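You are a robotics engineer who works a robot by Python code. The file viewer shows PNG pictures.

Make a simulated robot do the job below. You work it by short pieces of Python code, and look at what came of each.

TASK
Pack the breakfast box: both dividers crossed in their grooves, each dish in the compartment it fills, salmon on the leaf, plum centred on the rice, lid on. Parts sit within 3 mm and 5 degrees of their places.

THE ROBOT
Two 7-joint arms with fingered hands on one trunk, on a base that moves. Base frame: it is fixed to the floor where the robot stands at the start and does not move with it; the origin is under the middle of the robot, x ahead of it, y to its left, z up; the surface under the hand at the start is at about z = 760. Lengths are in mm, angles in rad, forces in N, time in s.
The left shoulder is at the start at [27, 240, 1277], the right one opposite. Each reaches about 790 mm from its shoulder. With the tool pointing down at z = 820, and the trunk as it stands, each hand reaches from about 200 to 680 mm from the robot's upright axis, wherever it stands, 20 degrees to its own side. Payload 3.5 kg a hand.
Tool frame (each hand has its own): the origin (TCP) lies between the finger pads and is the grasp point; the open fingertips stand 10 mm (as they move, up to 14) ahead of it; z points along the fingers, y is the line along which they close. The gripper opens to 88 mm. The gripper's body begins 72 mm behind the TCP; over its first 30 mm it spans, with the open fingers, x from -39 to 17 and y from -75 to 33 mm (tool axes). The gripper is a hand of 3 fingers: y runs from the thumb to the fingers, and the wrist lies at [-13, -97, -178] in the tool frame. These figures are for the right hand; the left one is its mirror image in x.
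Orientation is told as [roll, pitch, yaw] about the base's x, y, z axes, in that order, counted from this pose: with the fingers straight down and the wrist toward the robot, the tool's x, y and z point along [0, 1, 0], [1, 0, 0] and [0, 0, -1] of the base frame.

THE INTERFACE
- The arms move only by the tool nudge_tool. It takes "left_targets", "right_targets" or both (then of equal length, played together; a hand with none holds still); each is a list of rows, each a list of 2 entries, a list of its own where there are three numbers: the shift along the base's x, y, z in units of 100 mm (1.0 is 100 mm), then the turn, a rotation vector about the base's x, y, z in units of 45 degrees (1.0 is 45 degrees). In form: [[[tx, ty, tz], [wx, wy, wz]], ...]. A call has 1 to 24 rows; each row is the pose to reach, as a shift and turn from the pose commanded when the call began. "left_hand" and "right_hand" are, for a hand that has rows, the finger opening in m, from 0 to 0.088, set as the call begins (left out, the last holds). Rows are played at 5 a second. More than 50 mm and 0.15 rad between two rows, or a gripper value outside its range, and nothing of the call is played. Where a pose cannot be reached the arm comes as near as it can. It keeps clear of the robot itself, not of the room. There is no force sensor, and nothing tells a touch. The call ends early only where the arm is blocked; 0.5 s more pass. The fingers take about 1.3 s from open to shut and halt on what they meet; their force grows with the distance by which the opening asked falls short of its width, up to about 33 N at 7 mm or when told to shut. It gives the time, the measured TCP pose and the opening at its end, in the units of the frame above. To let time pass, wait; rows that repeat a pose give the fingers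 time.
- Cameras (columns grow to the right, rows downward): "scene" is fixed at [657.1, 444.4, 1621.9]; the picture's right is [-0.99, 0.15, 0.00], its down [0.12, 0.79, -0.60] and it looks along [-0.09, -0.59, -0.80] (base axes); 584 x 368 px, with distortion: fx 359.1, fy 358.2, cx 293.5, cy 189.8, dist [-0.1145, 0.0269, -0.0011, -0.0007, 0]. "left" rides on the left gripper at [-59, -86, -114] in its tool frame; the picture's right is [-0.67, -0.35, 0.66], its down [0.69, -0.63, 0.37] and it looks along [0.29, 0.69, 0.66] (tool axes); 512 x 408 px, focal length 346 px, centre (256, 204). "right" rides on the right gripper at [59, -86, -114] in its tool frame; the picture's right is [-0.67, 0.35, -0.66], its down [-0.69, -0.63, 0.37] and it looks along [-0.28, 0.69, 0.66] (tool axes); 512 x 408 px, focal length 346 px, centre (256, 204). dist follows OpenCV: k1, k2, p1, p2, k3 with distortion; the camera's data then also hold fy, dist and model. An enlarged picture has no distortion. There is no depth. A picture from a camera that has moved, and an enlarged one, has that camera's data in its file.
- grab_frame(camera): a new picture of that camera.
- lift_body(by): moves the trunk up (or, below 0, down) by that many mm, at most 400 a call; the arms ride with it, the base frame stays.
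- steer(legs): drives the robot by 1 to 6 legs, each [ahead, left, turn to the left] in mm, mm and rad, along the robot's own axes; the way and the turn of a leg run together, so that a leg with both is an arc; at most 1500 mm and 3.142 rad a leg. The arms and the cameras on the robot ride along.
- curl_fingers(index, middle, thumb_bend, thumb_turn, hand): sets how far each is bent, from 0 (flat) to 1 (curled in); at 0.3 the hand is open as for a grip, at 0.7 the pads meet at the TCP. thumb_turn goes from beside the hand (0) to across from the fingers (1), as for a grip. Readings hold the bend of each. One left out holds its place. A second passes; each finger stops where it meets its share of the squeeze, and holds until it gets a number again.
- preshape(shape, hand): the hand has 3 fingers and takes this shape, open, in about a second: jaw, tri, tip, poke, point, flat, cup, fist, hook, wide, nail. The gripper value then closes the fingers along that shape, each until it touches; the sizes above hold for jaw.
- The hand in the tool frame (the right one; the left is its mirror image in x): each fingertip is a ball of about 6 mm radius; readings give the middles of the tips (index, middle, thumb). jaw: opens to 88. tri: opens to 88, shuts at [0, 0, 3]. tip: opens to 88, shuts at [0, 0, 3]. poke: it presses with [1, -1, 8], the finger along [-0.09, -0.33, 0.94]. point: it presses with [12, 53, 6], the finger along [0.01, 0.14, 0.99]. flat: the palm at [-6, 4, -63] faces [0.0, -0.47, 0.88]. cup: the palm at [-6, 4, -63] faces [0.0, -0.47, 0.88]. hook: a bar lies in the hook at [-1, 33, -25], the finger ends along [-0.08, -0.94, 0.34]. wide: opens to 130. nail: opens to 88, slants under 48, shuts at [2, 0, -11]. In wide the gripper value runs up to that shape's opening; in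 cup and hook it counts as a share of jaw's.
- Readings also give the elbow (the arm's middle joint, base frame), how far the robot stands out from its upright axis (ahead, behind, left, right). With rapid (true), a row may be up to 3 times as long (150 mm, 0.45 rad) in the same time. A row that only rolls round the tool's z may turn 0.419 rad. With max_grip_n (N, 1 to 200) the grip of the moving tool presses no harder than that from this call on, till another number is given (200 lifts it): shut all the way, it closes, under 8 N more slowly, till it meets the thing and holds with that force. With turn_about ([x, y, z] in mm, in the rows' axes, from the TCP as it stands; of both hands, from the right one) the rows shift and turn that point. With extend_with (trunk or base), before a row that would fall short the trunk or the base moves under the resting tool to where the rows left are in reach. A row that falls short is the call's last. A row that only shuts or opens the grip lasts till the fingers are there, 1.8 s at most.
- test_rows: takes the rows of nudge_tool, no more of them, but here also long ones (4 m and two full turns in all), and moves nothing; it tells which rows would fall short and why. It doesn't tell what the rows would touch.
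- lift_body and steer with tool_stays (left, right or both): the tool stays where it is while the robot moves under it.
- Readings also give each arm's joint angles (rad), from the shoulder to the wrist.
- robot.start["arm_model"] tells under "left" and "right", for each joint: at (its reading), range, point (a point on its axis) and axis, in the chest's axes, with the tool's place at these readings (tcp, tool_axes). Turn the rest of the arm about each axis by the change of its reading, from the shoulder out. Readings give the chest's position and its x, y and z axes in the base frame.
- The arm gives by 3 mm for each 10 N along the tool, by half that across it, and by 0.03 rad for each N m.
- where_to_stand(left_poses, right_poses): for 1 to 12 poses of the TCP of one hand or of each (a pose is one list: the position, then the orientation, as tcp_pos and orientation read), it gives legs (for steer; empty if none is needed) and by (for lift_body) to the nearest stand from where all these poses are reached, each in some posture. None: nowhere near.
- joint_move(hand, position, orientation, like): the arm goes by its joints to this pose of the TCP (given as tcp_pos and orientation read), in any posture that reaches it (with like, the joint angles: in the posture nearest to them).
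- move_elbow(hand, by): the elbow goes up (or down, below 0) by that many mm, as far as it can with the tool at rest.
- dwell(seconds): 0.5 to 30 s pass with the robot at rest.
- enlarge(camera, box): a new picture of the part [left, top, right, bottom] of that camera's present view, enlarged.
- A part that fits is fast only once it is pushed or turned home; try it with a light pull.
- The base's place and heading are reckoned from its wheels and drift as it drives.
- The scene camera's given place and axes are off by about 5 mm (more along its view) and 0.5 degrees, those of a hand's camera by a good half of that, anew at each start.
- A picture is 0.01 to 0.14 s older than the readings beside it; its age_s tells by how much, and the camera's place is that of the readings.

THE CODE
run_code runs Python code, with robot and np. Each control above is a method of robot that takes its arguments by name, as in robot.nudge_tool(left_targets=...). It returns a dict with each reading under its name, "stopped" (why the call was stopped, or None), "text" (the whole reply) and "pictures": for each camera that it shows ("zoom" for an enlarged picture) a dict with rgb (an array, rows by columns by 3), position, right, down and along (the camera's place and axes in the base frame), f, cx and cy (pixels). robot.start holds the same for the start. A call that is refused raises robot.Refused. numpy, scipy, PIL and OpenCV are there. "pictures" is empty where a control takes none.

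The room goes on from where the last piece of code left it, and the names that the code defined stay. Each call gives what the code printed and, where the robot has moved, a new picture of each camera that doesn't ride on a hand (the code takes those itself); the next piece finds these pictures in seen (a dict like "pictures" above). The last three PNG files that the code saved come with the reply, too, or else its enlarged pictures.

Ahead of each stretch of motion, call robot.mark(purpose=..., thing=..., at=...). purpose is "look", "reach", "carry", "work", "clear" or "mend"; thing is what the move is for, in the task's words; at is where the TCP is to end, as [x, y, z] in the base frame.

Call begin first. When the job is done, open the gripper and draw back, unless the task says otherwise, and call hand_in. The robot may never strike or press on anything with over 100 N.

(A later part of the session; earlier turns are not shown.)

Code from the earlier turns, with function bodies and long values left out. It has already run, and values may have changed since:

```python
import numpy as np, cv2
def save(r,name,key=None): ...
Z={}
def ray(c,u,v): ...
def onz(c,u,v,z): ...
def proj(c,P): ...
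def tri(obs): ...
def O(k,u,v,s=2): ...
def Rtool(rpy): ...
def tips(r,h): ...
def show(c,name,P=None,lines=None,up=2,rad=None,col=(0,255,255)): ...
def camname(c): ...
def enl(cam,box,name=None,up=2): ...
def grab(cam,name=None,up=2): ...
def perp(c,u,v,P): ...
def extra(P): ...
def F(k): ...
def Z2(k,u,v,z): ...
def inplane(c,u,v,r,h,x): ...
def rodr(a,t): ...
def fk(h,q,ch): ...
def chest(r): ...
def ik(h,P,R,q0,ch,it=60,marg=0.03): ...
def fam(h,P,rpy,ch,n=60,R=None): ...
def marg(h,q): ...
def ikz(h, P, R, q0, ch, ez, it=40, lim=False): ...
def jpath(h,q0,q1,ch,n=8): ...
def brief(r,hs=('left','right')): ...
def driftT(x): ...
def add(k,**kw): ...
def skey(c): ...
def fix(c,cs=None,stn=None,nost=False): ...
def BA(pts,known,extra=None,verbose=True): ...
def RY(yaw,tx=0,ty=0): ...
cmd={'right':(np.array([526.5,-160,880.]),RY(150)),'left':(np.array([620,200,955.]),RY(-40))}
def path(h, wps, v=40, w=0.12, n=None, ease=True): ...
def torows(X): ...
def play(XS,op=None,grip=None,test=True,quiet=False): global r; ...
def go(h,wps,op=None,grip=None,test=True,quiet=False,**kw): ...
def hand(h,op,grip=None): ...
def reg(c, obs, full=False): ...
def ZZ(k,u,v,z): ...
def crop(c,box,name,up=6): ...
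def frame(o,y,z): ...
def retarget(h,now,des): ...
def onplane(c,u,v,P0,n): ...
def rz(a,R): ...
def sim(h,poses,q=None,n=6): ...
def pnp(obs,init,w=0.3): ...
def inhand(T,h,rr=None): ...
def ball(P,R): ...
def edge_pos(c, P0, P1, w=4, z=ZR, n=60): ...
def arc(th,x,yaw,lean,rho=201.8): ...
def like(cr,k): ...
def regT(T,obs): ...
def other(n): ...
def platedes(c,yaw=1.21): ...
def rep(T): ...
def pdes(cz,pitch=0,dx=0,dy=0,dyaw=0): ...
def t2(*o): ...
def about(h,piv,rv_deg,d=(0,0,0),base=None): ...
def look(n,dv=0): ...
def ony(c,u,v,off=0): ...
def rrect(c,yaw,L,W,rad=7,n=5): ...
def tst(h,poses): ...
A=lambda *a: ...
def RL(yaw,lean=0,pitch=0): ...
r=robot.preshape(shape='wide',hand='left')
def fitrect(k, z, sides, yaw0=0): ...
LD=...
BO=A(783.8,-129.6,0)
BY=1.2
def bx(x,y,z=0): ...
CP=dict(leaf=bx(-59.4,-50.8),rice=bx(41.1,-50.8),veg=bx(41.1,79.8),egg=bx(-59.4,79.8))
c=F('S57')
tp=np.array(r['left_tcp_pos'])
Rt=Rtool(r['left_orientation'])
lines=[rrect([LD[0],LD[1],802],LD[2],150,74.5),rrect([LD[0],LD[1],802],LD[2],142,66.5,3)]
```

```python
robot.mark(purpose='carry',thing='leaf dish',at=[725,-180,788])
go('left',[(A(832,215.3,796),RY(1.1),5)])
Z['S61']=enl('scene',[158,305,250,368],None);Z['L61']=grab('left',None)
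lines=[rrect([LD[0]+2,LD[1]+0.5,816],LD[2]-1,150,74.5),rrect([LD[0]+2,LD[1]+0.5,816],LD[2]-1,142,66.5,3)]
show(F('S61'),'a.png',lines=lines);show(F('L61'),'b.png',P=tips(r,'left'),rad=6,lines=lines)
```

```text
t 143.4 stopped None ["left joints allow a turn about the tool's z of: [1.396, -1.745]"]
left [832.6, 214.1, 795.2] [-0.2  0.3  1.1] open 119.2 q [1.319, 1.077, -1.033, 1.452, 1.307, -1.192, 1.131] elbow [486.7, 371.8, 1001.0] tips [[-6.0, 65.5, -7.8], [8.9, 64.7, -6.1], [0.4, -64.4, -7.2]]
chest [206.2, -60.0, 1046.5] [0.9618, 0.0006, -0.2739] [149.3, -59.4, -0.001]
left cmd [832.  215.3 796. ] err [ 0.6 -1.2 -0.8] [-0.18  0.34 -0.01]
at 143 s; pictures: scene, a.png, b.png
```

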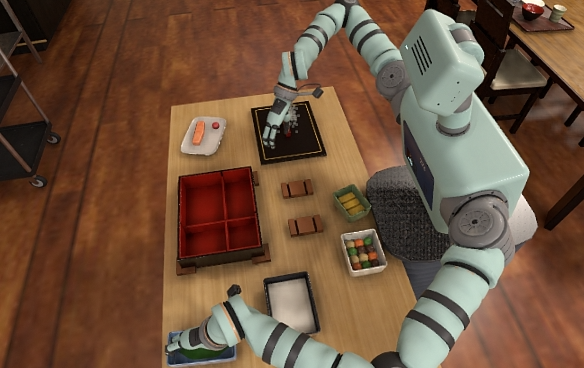

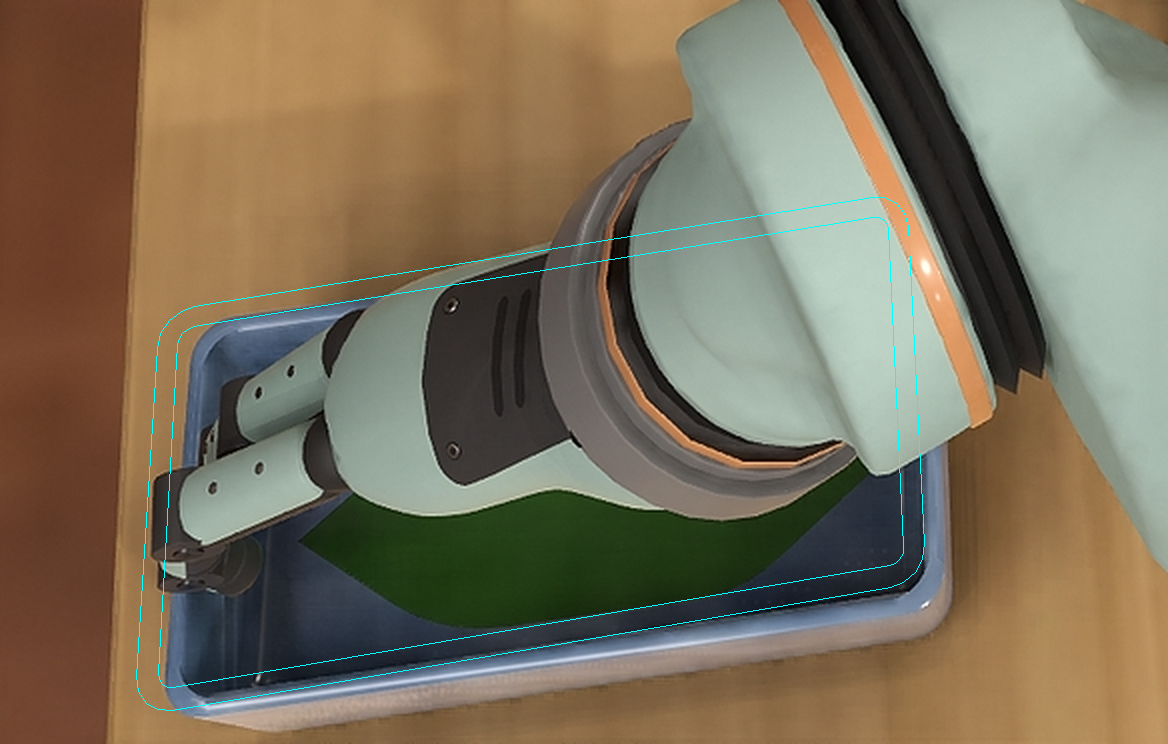

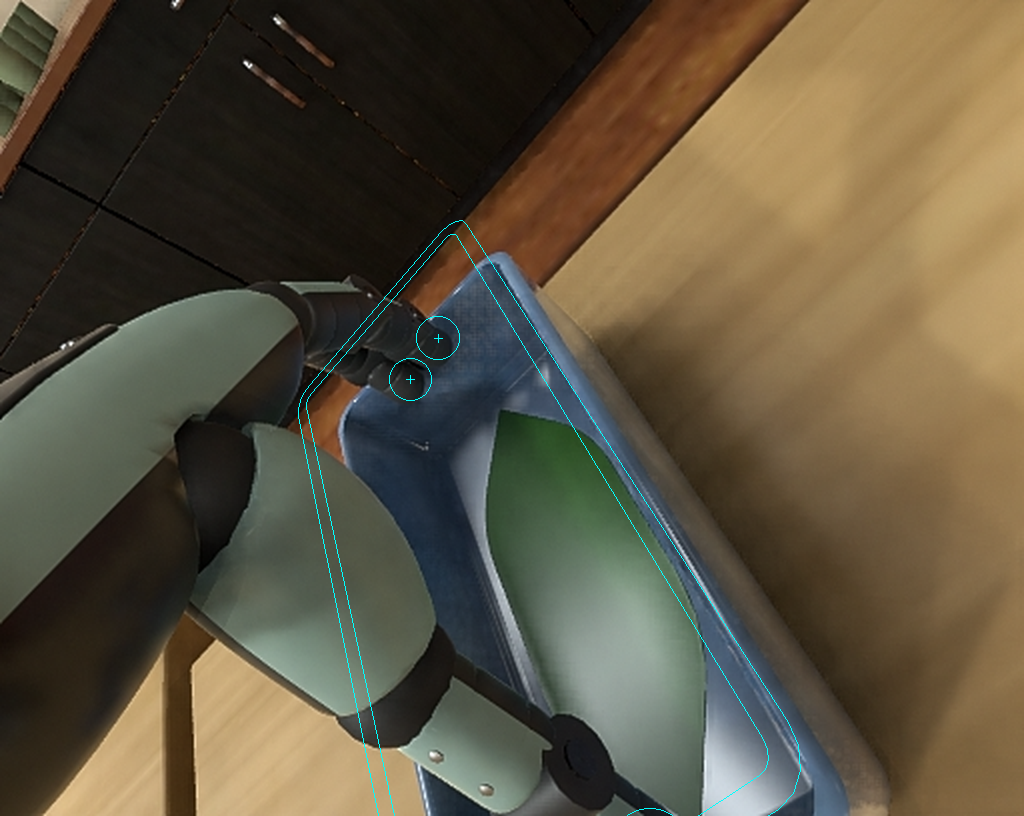

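```python
print(r['left_bend'],r['left_opening'])
for z in (802,):
  lines=[rrect([LD[0]+0.5,LD[1]-1.5,z],LD[2],150,74.5),rrect([LD[0]+0.5,LD[1]-1.5,z],LD[2],142,66.5,3)]
show(F('S61'),'a.png',lines=lines);show(F('L61'),'b.png',P=tips(r,'left'),rad=6,lines=lines)
Z['L61b']=enl('left',[150,110,290,222],'L61b.png')
```

```text
[0.19, 0.2, 0.0, 1.0] 119.2
at 143 s; pictures: a.png, b.png, L61b.png
```

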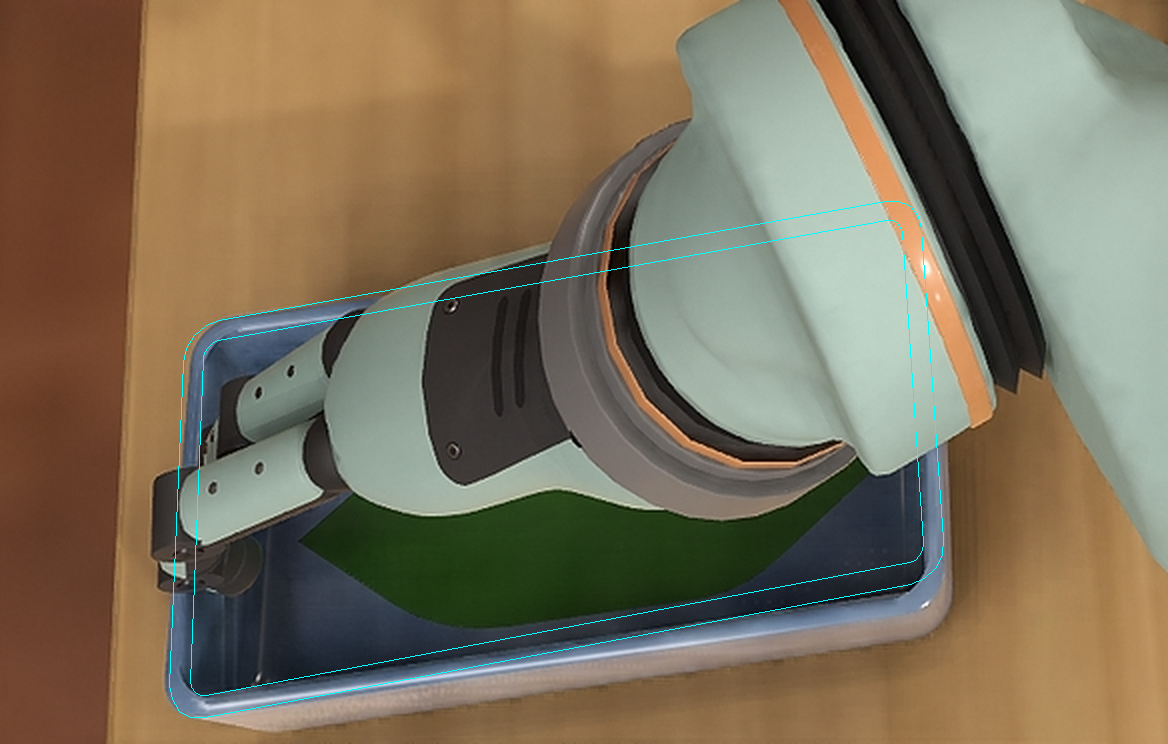

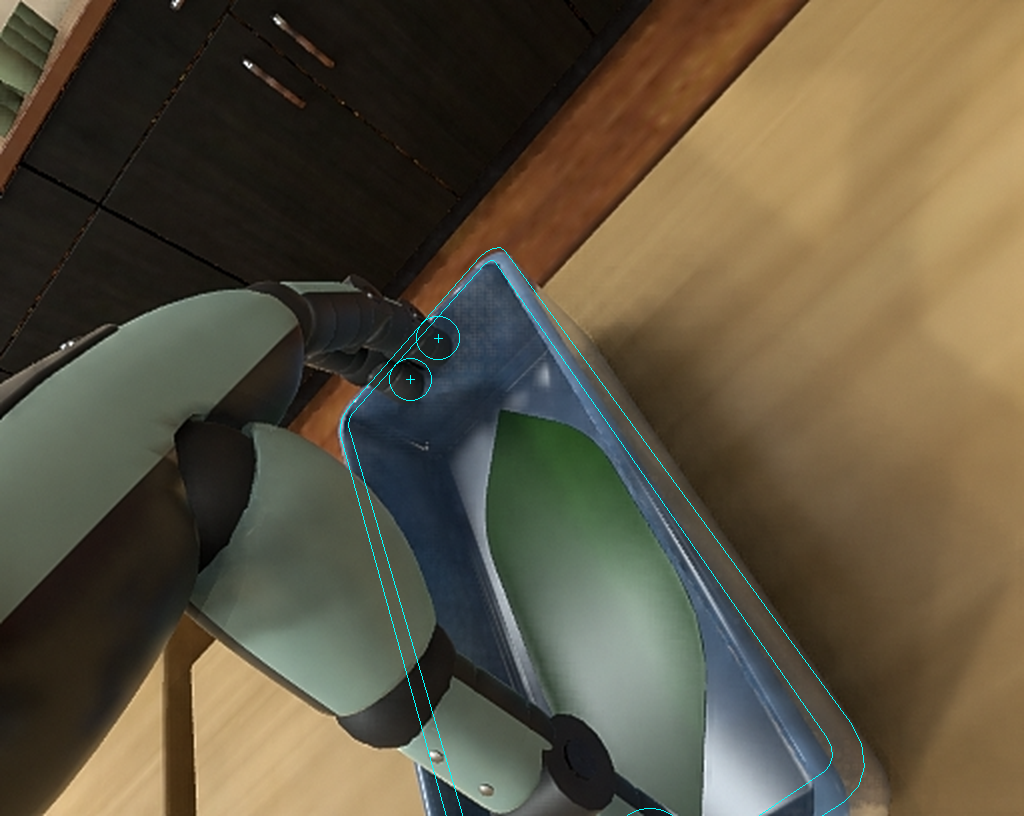

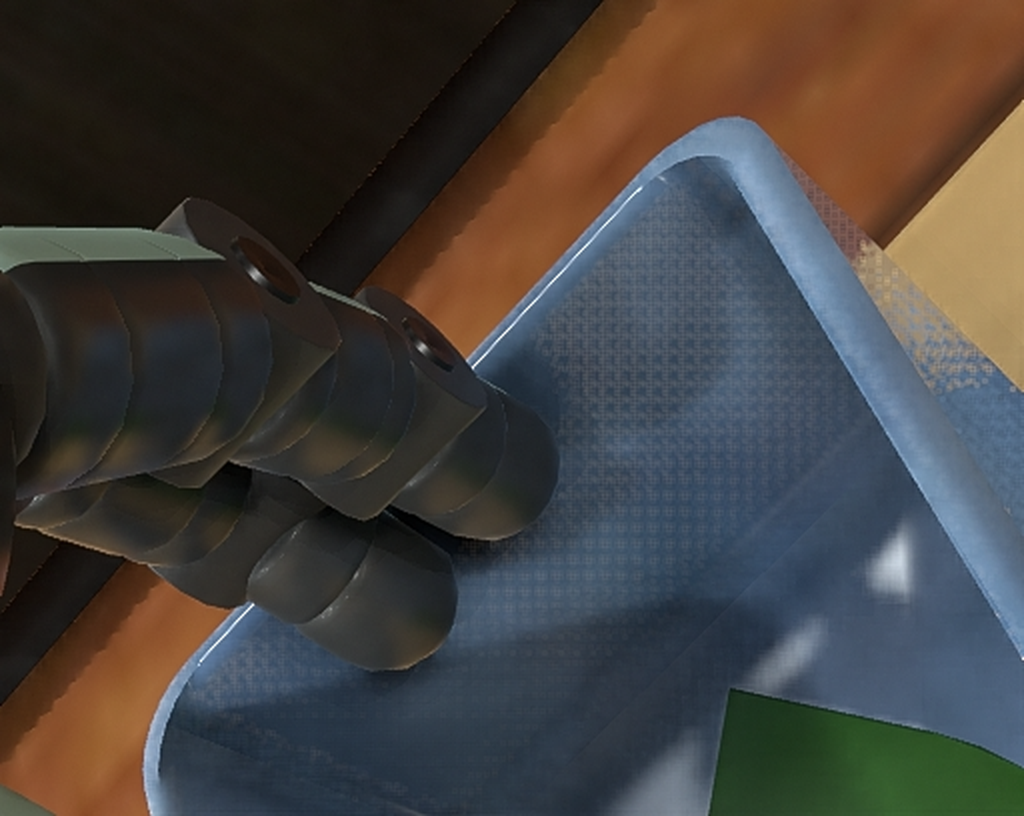

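```python
Z['Sveg']=enl('scene',[325,226,405,280],'Sveg.png')
Z['Srice']=enl('scene',[240,268,345,342],'Srice.png')
Z['Segg']=enl('scene',[315,178,390,226],'Segg.png')
```

```text
at 143 s; pictures: Sveg.png, Srice.png, Segg.png
```

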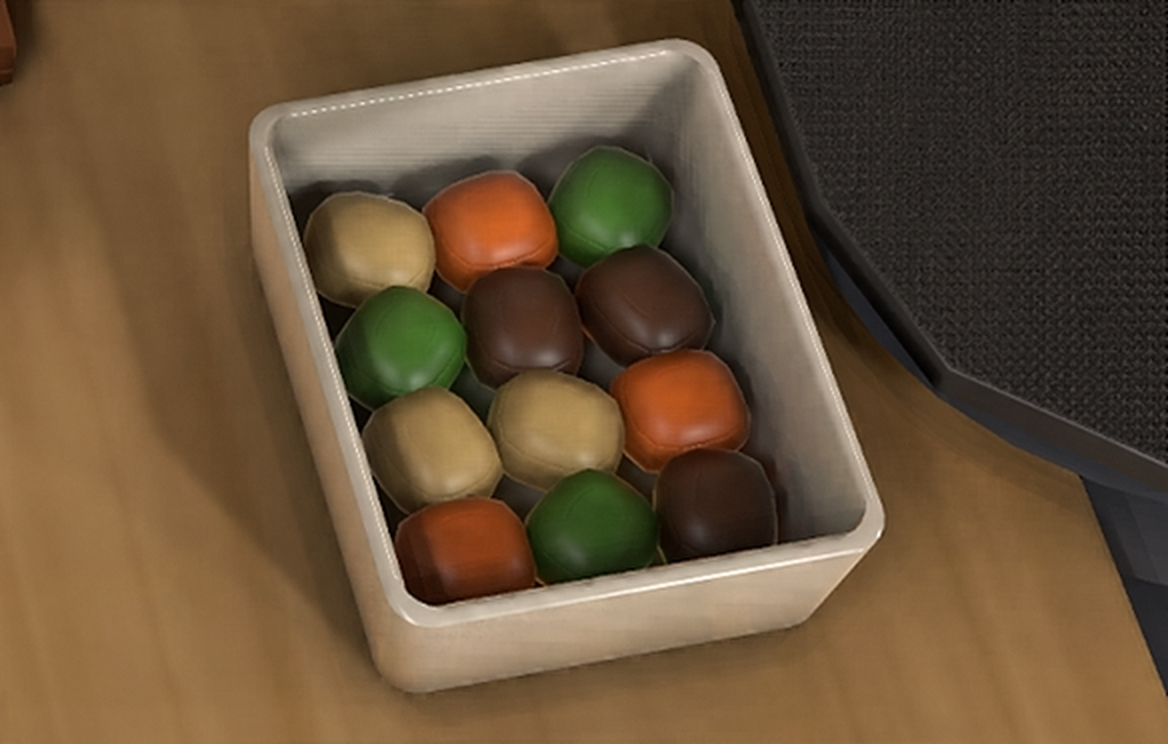

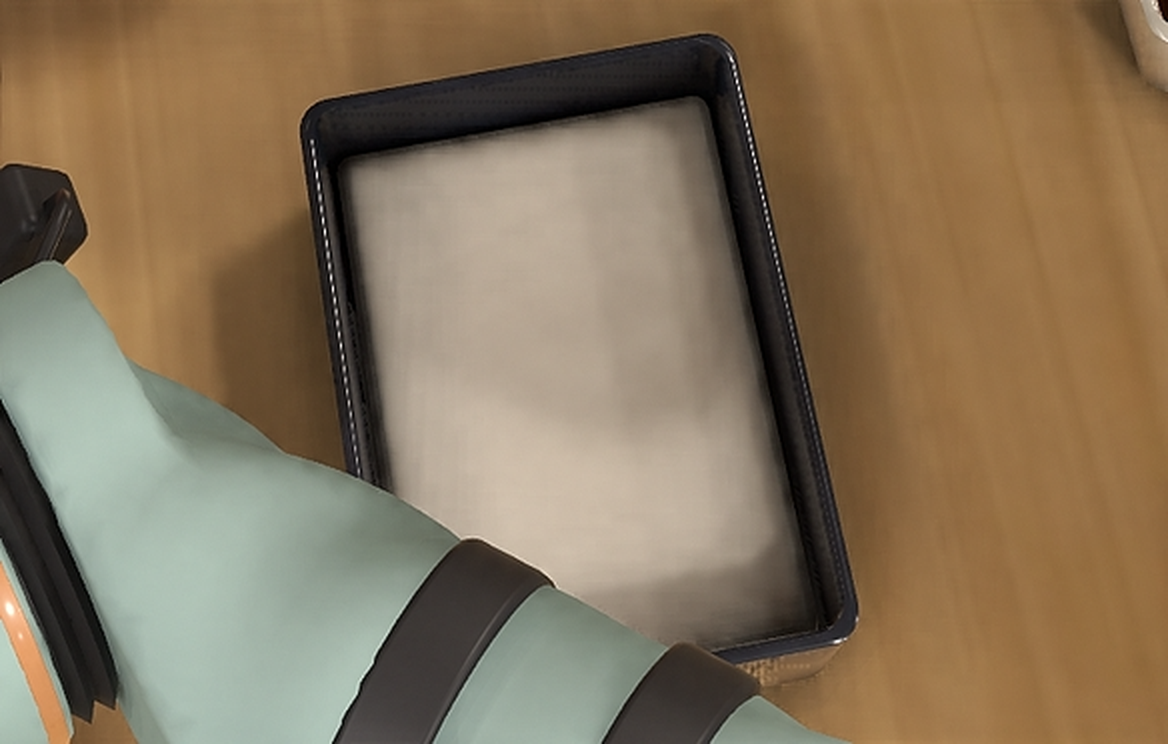

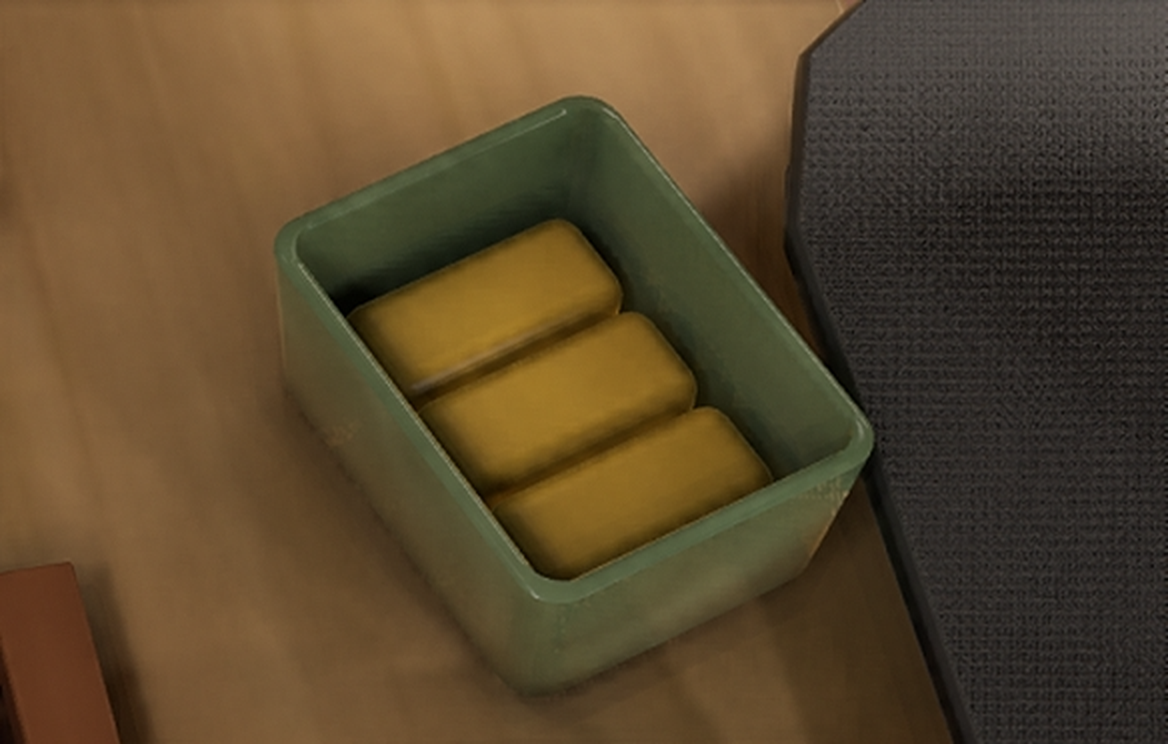

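```python
VD=fitrect('Sveg',802,{'-y':[(290,102),(660,42)],'-x':[(722,75),(880,500)],'+y':[(440,626),(850,552)],'+x':[(253,160),(390,595)]})
RD=fitrect('Srice',802,{'-y':[(335,98),(690,36)],'-x':[(739,60),(856,600)],'+y':[(745,663),(830,648)],'+x':[(302,140),(347,470)]})
ED=fitrect('Segg',802,{'-y':[(305,213),(555,100)],'-x':[(615,112),(862,412)],'+y':[(580,598),(850,470)],'+x':[(282,275),(520,585)]},20)
def dpt(Dd,x,y,z):
    a=np.radians(Dd[2]);return A(Dd[0]+x*np.cos(a)-y*np.sin(a),Dd[1]+x*np.sin(a)+y*np.cos(a),z)
gv=dpt(VD,0,-VD[4]/2+2.3,797);print(gv)
for pitch in (0,8,-8):
    Rg=RL(90+VD[2],0,pitch);print('pitch',pitch,'tool z',Rg[:,2].round(2),'tool y',Rg[:,1].round(2))
    pl=[(A(500,-120,890),RL(75,0,pitch)),(gv+[0,0,40],Rg),(gv,Rg),(gv+[0,0,80],Rg),(A(770,-50,875),RL(1.2,0,pitch)),(A(770,-50,807),RL(1.2,0,pitch))];sim('right',pl);tst('right',pl)
```

```text
rect [421.62  43.21   1.77  94.58 110.31] res 0.42
rect [625.65 154.64   1.37 110.74 150.77] res 0.14
rect [ 413.35 -112.49   19.7    74.73   94.73] res 0.33
[423.2587547   -9.62081622 797.        ]
pitch 0 tool z [ 0.  0. -1.] tool y [-0.03  1.    0.  ]
right [ 500. -120.  890.] q [ 0.88  0.32 -0.24  2.48  2.39 -2.83  1.38] e 0.006 elbow [ 456. -347.  814.] minz 814 marg 0.03
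right [423. -10. 837.] q [ 0.7  -0.04 -0.66  2.4   1.98 -2.83  1.12] e 0.0 elbow [ 385. -245.  769.] minz 769 marg 0.03
right [423. -10. 797.] q [ 0.45 -0.15 -0.65  2.37  1.75 -2.83  0.8 ] e 0.0 elbow [ 310. -228.  749.] minz 749 marg 0.03
right [423. -10. 877.] q [ 0.95  0.06 -0.64  2.42  2.07 -2.67  1.25] e 0.0 elbow [ 454. -257.  811.] minz 753 marg 0.09
right [770. -50. 875.] q [ 1.24 -0.01 -0.27  1.5   0.79 -2.26  1.38] e 0.001 elbow [ 507. -221.  878.] minz 811 marg 0.39
right [770. -50. 807.] q [ 1.13  0.05 -0.4   1.47  0.7  -2.03  1.34] e 0.001 elbow [ 493. -245.  852.] minz 852 marg 0.45
right every row is in reach
right fingertips at the last pose, as now bent (base frame): [[804.0, -44.0, 804.0], [805.0, -58.0, 803.0], [737.0, -51.0, 804.0]]
pitch 8 tool z [ 0.   -0.14 -0.99] tool y [-0.03  0.99 -0.14]
right [ 500. -120.  890.] q [ 1.54  1.08 -1.    2.46  1.87 -1.43  0.85] e 0.0 elbow [ 508. -477. 1048.] minz 1048 marg 0.05
right [423. -10. 837.] q [ 1.58  0.56 -1.22  2.37  1.61 -1.49  0.98] e 0.0 elbow [ 562. -338.  994.] minz 994 marg 0.14
right [423. -10. 797.] q [ 1.47  0.54 -1.29  2.35  1.48 -1.48  0.93] e 0.0 elbow [ 552. -343.  959.] minz 959 marg 0.17
right [423. -10. 877.] q [ 1.69  0.58 -1.15  2.38  1.76 -1.5   1.  ] e 0.0 elbow [ 567. -335. 1031.] minz 970 marg 0.14
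right [770. -50. 875.] q [ 1.81  0.57 -1.28  1.39  1.63 -1.66  1.73] e 0.001 elbow [ 569. -321. 1063.] minz 1036 marg 0.97
right [770. -50. 807.] q [ 1.7   0.53 -1.33  1.37  1.47 -1.55  1.72] e 0.001 elbow [ 568. -319. 1024.] minz 1024 marg 0.93
right every row is in reach
right fingertips at the last pose, as now bent (base frame): [[803.0, -44.0, 800.0], [804.0, -58.0, 799.0], [737.0, -51.0, 809.0]]
pitch -8 tool z [-0.    0.14 -0.99] tool y [-0.03  0.99  0.14]
right [ 500. -120.  890.] q [ 0.77  0.19 -0.11  2.48  2.34 -2.83  1.2 ] e 0.039 elbow [ 425. -322.  788.] minz 788 marg 0.03
right [423. -10. 837.] q [ 0.49 -0.16 -0.57  2.45  1.89 -2.83  0.87] e 0.0 elbow [ 324. -222.  753.] minz 753 marg 0.03
right [423. -10. 797.] q [ 0.21 -0.33 -0.55  2.4   1.65 -2.83  0.47] e 0.0 elbow [ 244. -185.  756.] minz 750 marg 0.03
right [423. -10. 877.] q [ 0.76 -0.04 -0.56  2.47  2.   -2.7   1.08] e 0.0 elbow [ 402. -243.  778.] minz 750 marg 0.04
right [770. -50. 875.] q [ 1.12 -0.14 -0.19  1.6   0.44 -2.09  1.14] e 0.001 elbow [ 475. -197.  851.] minz 778 marg 0.26
right [770. -50. 807.] q [ 1.   -0.07 -0.31  1.56  0.38 -1.88  1.15] e 0.001 elbow [ 459. -223.  824.] minz 824 marg 0.33
right right hand would fall short: row 1, 2, 3 (row 1: joint 4, 6 at its end (1 is at the shoulder); short by 24.0 mm and 0.07 rad; another posture of the arm reaches the last pose; with extend_with the robot looks for a place from which the rows are in reach)
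right fingertips at the last pose, as now bent (base frame): [[804.0, -44.0, 809.0], [805.0, -58.0, 808.0], [738.0, -51.0, 800.0]]
at 143 s; pictures: scene
```

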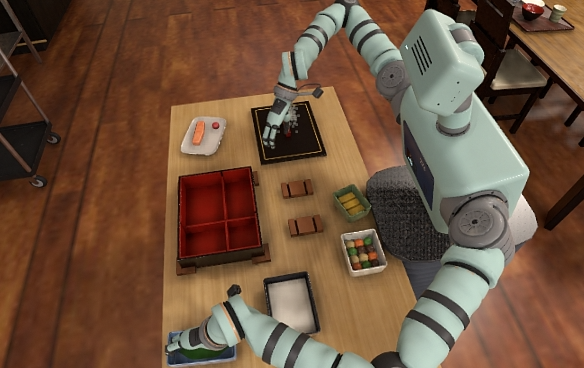

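```python
robot.mark(purpose='reach',thing='vegetable dish',at=[423,-10,797])
r=robot.lift_body(by=80,tool_stays='both');brief(r,['left','right']);print(r['text'])
for h in ('left','right'): print(h,np.array(r[h+'_tcp_pos'])-cmd[h][0])
```

```text
t 145.3 stopped None []
left [832.2, 213.7, 795.0] [-0.2 -0.1  1.1] open 124.0 q [1.176, 0.822, -1.121, 1.077, 1.19, -0.925, 0.944] elbow [473.6, 328.1, 1048.4] tips [[-5.6, 63.9, -6.6], [8.9, 64.1, -5.6], [0.3, -64.3, -9.5]]
right [590.9, -290.9, 897.2] [ 0.1  0.2 45.3] open 55.8 q [0.984, 1.513, -1.011, 2.201, 1.546, -0.841, 0.449] elbow [344.2, -577.5, 1140.4] tips [[5.0, 33.3, 2.7], [-9.2, 33.8, 3.7], [-0.4, -34.7, 3.7]]
chest [169.9, -60.5, 1135.5] [0.9873, 0.0006, -0.1586] [149.2, -59.4, -0.001]
time: 145.3
left_tcp_pos: [832.2, 213.7, 795.0]
left_orientation: [-0.004, -0.002, 0.019]
left_opening: 124.0
left_shape: wide
left_bend: [0.2, 0.2, 0.05, 1.0]
left_fingertips: [[-5.6, 63.9, -6.6], [8.9, 64.1, -5.6], [0.3, -64.3, -9.5]]
left_joint angles: [1.176, 0.822, -1.121, 1.077, 1.19, -0.925, 0.944]
left_elbow: [473.6, 328.1, 1048.4]
right_tcp_pos: [590.9, -290.9, 897.2]
right_orientation: [0.001, 0.003, 0.79]
right_opening: 55.8
right_shape: jaw
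right_bend: [0.45, 0.45, 0.44, 0.99]
right_fingertips: [[5.0, 33.3, 2.7], [-9.2, 33.8, 3.7], [-0.4, -34.7, 3.7]]
right_joint angles: [0.984, 1.513, -1.011, 2.201, 1.546, -0.841, 0.449]
right_elbow: [344.2, -577.5, 1140.4]
trunk travel left (down, up): [-212.0, 243.0]
robot x, y, heading: [149.2, -59.4, -0.001]
stands out: [758.0, 265.0, 452.0, 586.0]
chest position: [169.9, -60.5, 1135.5]
chest axes: [[0.9873, 0.0006, -0.1586], [-0.0005, 1.0, 0.0005], [0.1586, -0.0004, 0.9873]]
left [ 0.2 -1.6 -1. ]
right [ 0.9 -0.9 -2.8]
at 145 s; pictures: scene
```

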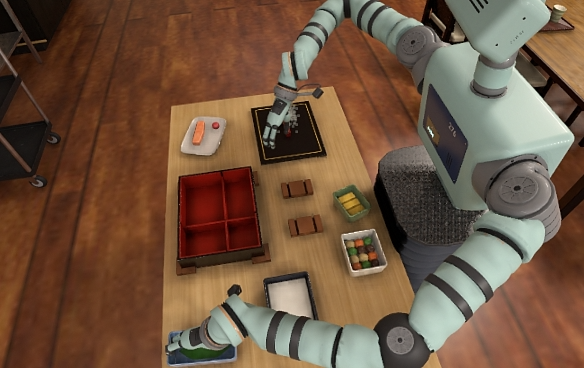

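```python
PIT=-16
gv=dpt(VD,0,-53.4,797.8);Rg=RL(90+VD[2],0,PIT)
pl=[(A(490,-120,880),RL(78,0,-10)),(gv+[0,0,24],Rg,20)]
sim('right',[p[:2] for p in pl]+[(gv,Rg),(gv+[0,0,80],Rg),(A(770,-50,875),RL(1.2,0,PIT)),(A(770,-50,807),RL(1.2,0,PIT))])
```

```text
right [ 490. -120.  880.] q [ 0.98  1.12 -1.09  2.37  1.34 -0.84  0.32] e 0.0 elbow [ 409. -525. 1057.] minz 1057 marg 0.14
right [423. -10. 822.] q [ 0.89  0.71 -1.25  2.23  1.1  -0.84  0.23] e 0.0 elbow [ 429. -439.  963.] minz 963 marg 0.28
right [423. -10. 798.] q [ 0.85  0.69 -1.28  2.17  1.07 -0.79  0.16] e 0.0 elbow [ 420. -438.  952.] minz 952 marg 0.34
right [423. -10. 878.] q [ 1.    0.73 -1.18  2.34  1.2  -0.94  0.38] e 0.0 elbow [ 452. -437.  992.] minz 958 marg 0.18
right [770. -50. 875.] q [ 1.07  0.26 -0.8   1.45  0.53 -1.6   1.52] e 0.001 elbow [ 475. -303.  966.] minz 953 marg 0.66
right [770. -50. 807.] q [ 1.02  0.24 -0.9   1.32  0.39 -1.4   1.55] e 0.001 elbow [ 464. -302.  950.] minz 950 marg 0.65
at 145 s; pictures: none, as the robot has not moved
```

```python
robot.mark(purpose='reach',thing='vegetable dish',at=[float(x) for x in gv])
go('right',pl,op=22,grip=33)
def dl(Dd,z=802,t=3.7): return [rrect([Dd[0],Dd[1],z],Dd[2],Dd[3]-0.4,Dd[4]-0.4),rrect([Dd[0],Dd[1],z],Dd[2],Dd[3]-0.4-2*t,Dd[4]-0.4-2*t,3.5)]
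Z['S62']=enl('scene',[320,205,410,280],None);Z['R62']=grab('right',None)
show(F('S62'),'a.png',P=tips(r,'right'),rad=6,lines=dl(VD));show(F('R62'),'b.png',P=tips(r,'right'),rad=6,lines=dl(VD));print(tips(r,'right'))
```

```text
t 149.2 stopped None ["right joints allow a turn about the tool's z of: [1.745, -5.411]"]
right [426.1, -10.2, 818.9] [ -0.2 -15.8  91.8] open 21.7 q [0.888, 0.705, -1.25, 2.234, 1.094, -0.85, 0.239] elbow [426.4, -438.8, 958.5] tips [[4.8, 17.3, 3.4], [-8.6, 16.6, 2.5], [-0.2, -18.0, 3.0]]
chest [170.7, -59.1, 1134.4] [0.9873, 0.0005, -0.1588] [149.2, -59.4, -0.001]
right cmd [423.3 -10.2 821.8] err [ 2.8 -0.  -2.9] [-0.18 -0.23  0.01]
[[420.75017374   7.2137806  820.32464172]
 [434.16957341   6.71222981 821.05138746]
 [426.84320403 -26.68607208 811.10916723]]
at 149 s; pictures: scene, a.png, b.png
```

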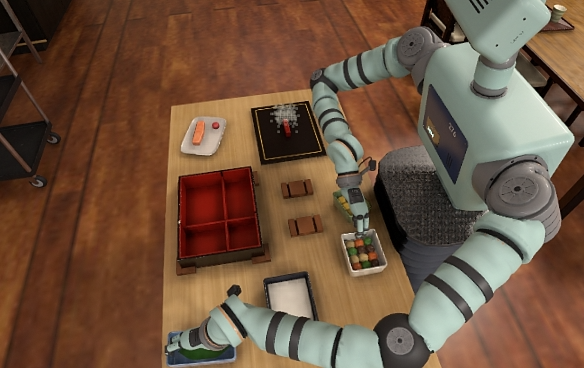

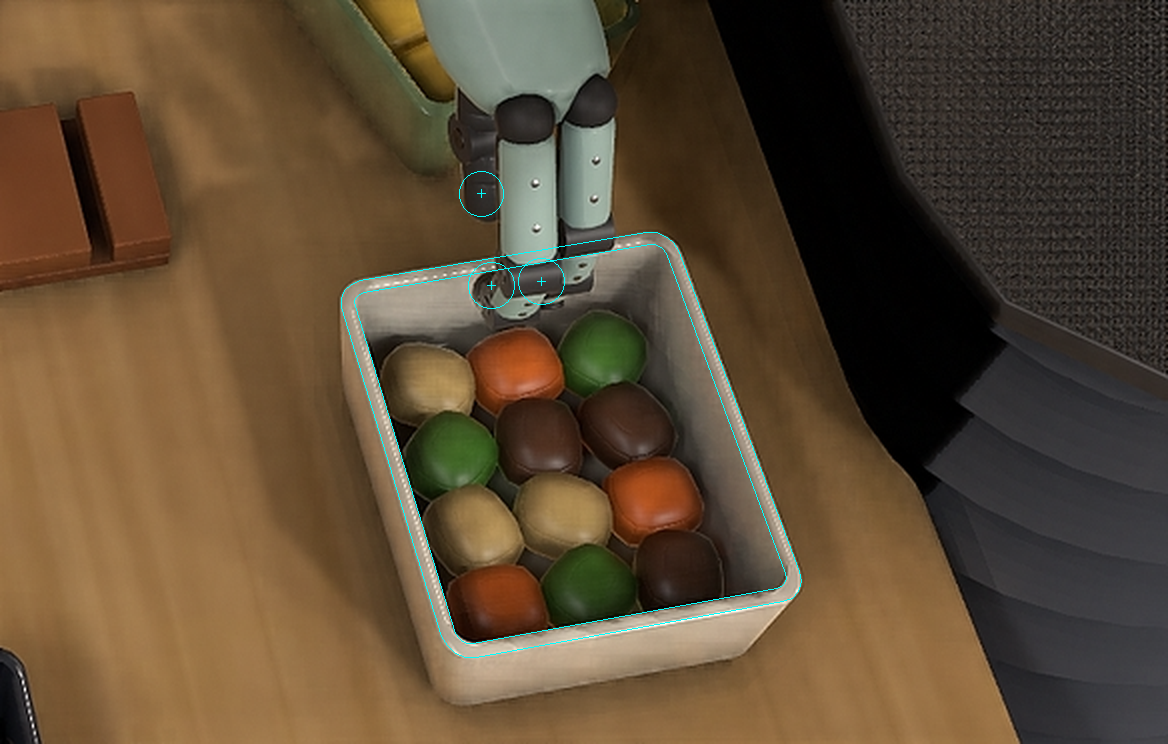

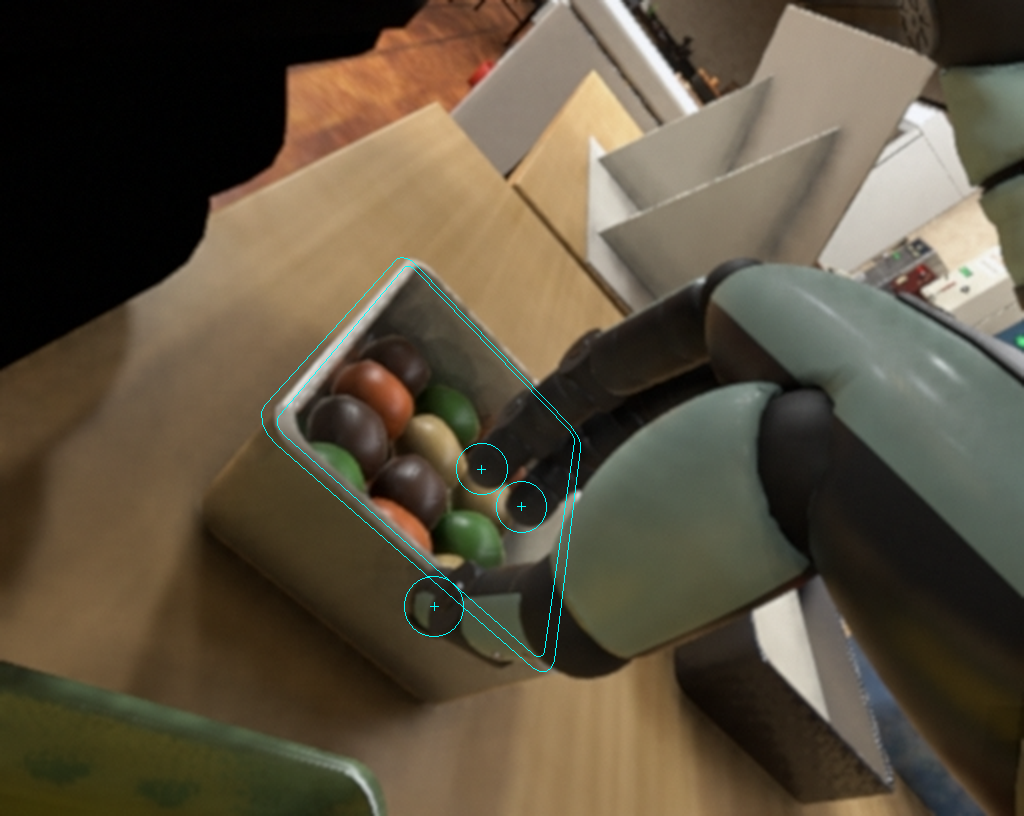

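```python
cmd['right']=(cmd['right'][0]+A(2,0,-2),cmd['right'][1])   # the lift re-based the commanded pose
go('right',[(A(421.7,-10.2,798.6),Rg,8)],quiet=True);brief(r,['right'])
hand('right',0.6,grip=33);print(tips(r,'right'))
Z['S63']=enl('scene',[320,205,410,280],None);Z['R63']=enl('right',[90,90,330,330],None)
show(F('S63'),'a.png',P=tips(r,'right'),rad=6,lines=dl(VD));show(F('R63'),'b.png')
```

```text
t 150.1 stopped None ["right joints allow a turn about the tool's z of: [1.571, -5.411]"]
right [422.1, -10.5, 798.2] [ -0.1 -15.8  91.7] open 21.7 q [0.846, 0.695, -1.274, 2.196, 1.056, -0.81, 0.192] elbow [420.3, -439.4, 949.7] tips [[4.8, 17.3, 3.4], [-8.6, 16.6, 2.5], [-0.2, -18.0, 3.0]]
chest [170.6, -59.1, 1134.4] [0.9873, 0.0005, -0.1586] [149.2, -59.4, -0.001]
t 152.0 stopped None ["right joints allow a turn about the tool's z of: [1.571, -5.411]"]
right [422.2, -10.5, 798.0] [ -0.2 -15.8  91.8] open 0.0 q [0.846, 0.693, -1.274, 2.196, 1.056, -0.812, 0.192] elbow [420.3, -439.4, 949.7] tips [[5.8, 3.6, 2.8], [-10.1, 5.2, 3.1], [-0.3, -5.0, 1.0]]
chest [170.6, -59.0, 1134.4] [0.9873, 0.0004, -0.1587] [149.2, -59.4, -0.001]
right cmd [421.7 -10.2 798.6] err [ 0.5 -0.3 -0.6] [-0.18 -0.23  0.01]
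[[416.27795021  -6.4554884  796.264704  ]
 [432.11913696  -4.34046991 796.4732679 ]
 [422.64997384 -15.02644444 795.67646298]]
at 152 s; pictures: scene, a.png, b.png
```

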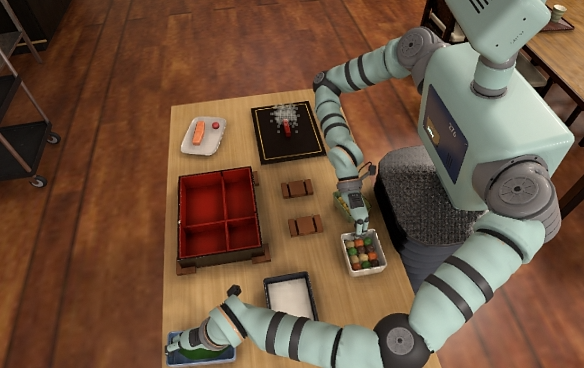

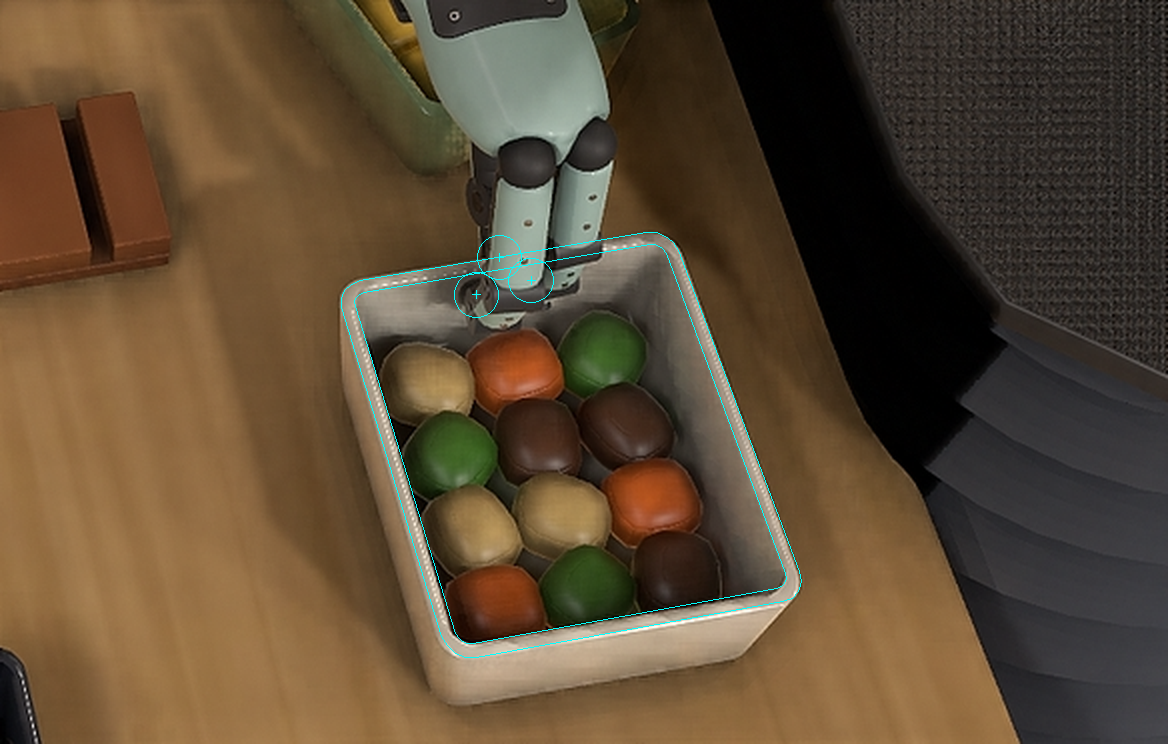

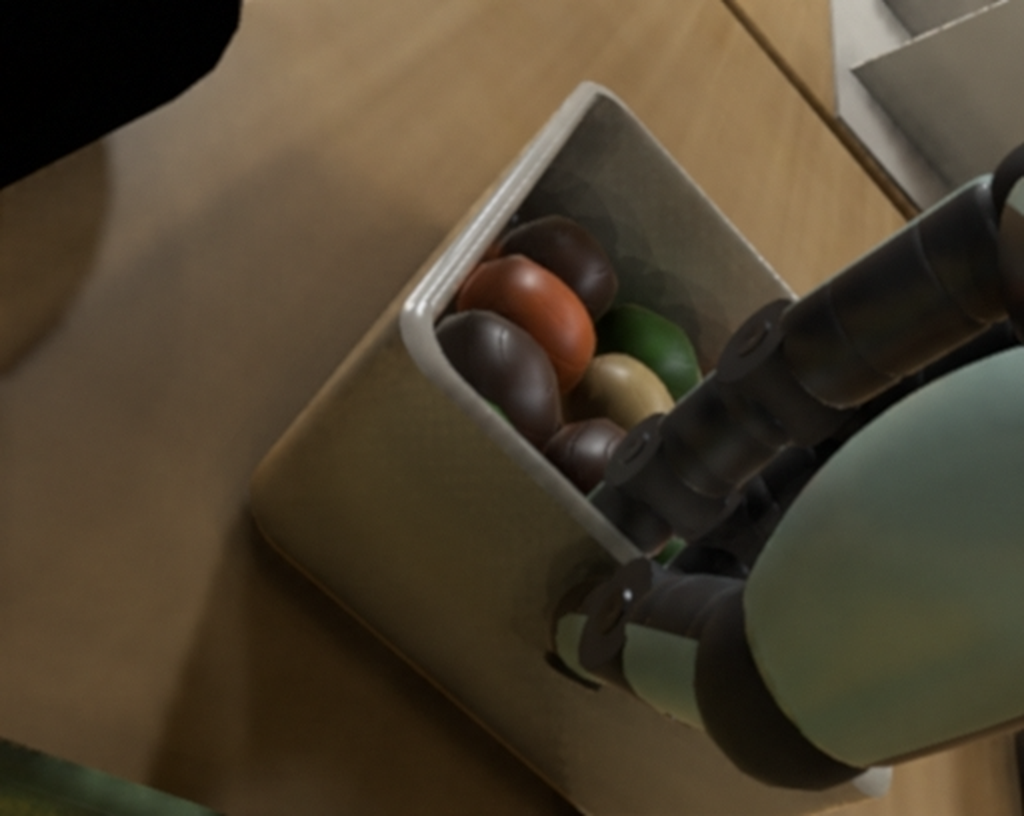

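```python
robot.mark(purpose='carry',thing='vegetable dish',at=[770,-50,809])
go('right',[(A(421.7,-10.2,812.6),Rg,4)]);print(tips(r,'right'))
Z['S64']=enl('scene',[320,205,410,280],None);Z['R64']=enl('right',[90,90,330,330],None)
show(F('S64'),'a.png',lines=dl(VD,816));show(F('R64'),'b.png')
```

```text
t 153.3 stopped None ["right joints allow a turn about the tool's z of: [1.571, -5.411]"]
right [422.2, -10.5, 811.9] [ -0.2 -15.7  91.8] open 0.0 q [0.871, 0.7, -1.258, 2.229, 1.07, -0.845, 0.236] elbow [426.4, -440.7, 956.0] tips [[6.1, 5.3, 2.4], [-8.1, 5.5, 2.8], [1.0, -5.1, 0.7]]
chest [170.7, -59.0, 1134.5] [0.9873, 0.0004, -0.1588] [149.3, -59.4, -0.001]
right cmd [421.7 -10.2 812.6] err [ 0.5 -0.3 -0.7] [-0.29 -0.23 -0.05]
[[415.93296289  -4.93452385 811.00015492]
 [430.1186319   -4.20619317 810.72387737]
 [421.3505278  -15.24807475 809.84228691]]
at 153 s; pictures: scene, a.png, b.png
```

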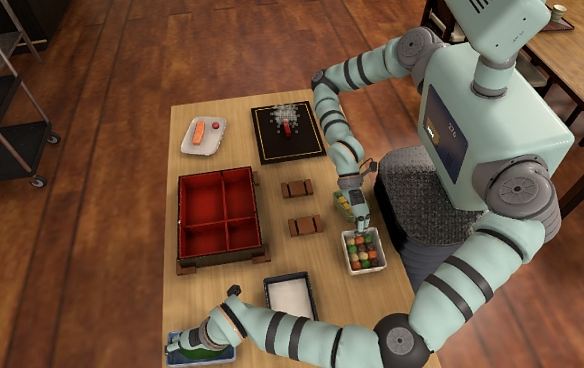

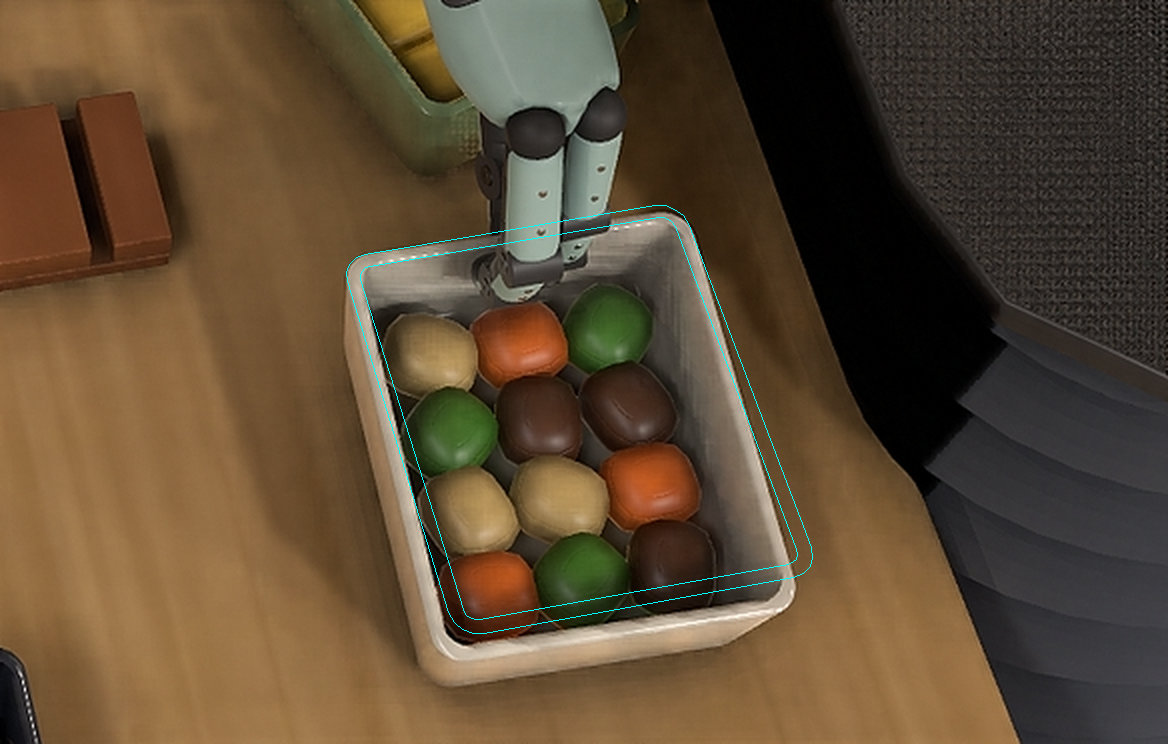

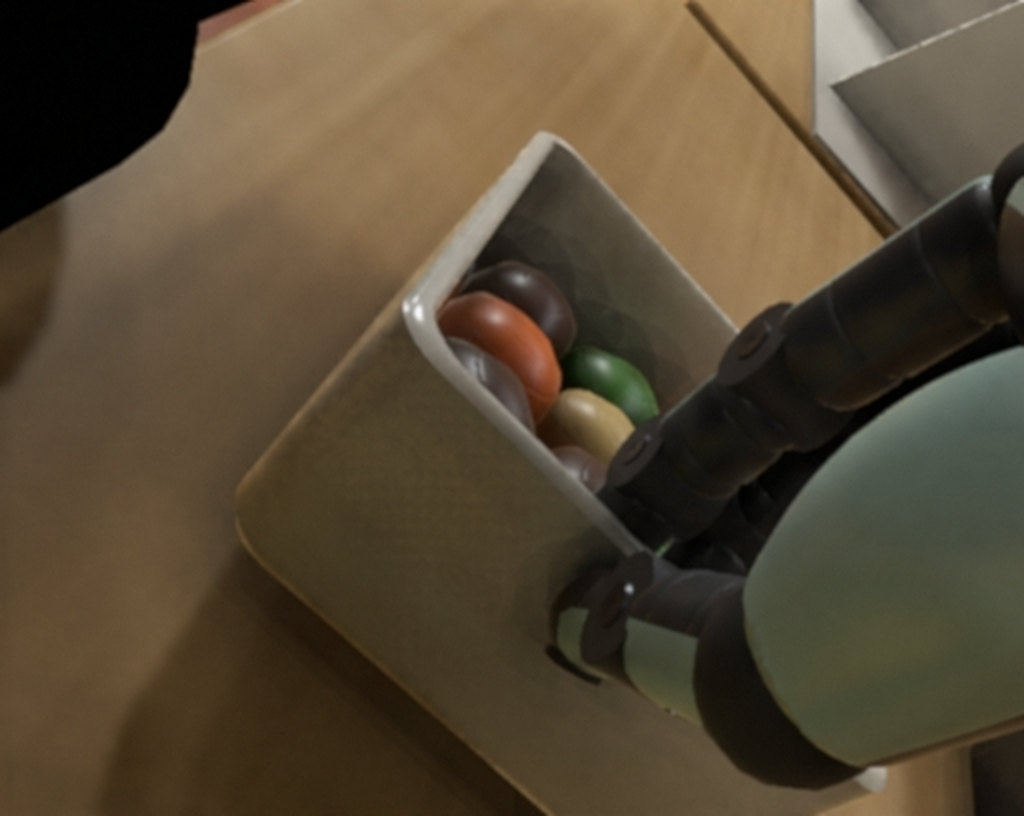

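```python
robot.mark(purpose='mend',thing='vegetable dish',at=[422,43,822])
go('right',[(A(421.7,-10.2,798.8),Rg,5)],quiet=True)
go('right',[(A(421.7,-10.2,799.5),Rg,0.35),(A(421.7,-8,826),RL(91.5,0,-13),14),(A(420.5,43,826),RY(91.5),25)],op=24,quiet=True)
r=robot.preshape(shape='wide',hand='right');brief(r,['right']);print(tips(r,'right'))
Z['S65']=enl('scene',[320,205,410,280],None);Z['R65']=grab('right',None)
show(F('S65'),'a.png',P=tips(r,'right'),rad=6,lines=dl(VD));show(F('R65'),'b.png',P=tips(r,'right'),rad=6,lines=dl(VD))
```

```text
t 157.9 stopped None []
right [421.4, 44.7, 828.1] [-0.1  0.  91.6] open 126.8 q [1.145, 0.401, -1.312, 2.089, 1.23, -1.272, 0.623] elbow [483.0, -334.0, 979.8] tips [[4.3, 68.7, -11.0], [-9.0, 69.0, -8.6], [-0.8, -69.5, -11.4]]
chest [171.4, -58.9, 1134.5] [0.9873, 0.0004, -0.1589] [149.2, -59.4, -0.001]
[[415.22193536 113.25732069 839.0956945 ]
 [428.51124677 113.91903902 836.7089957 ]
 [424.07872993 -24.75283504 839.5007943 ]]
at 158 s; pictures: scene, a.png, b.png
```

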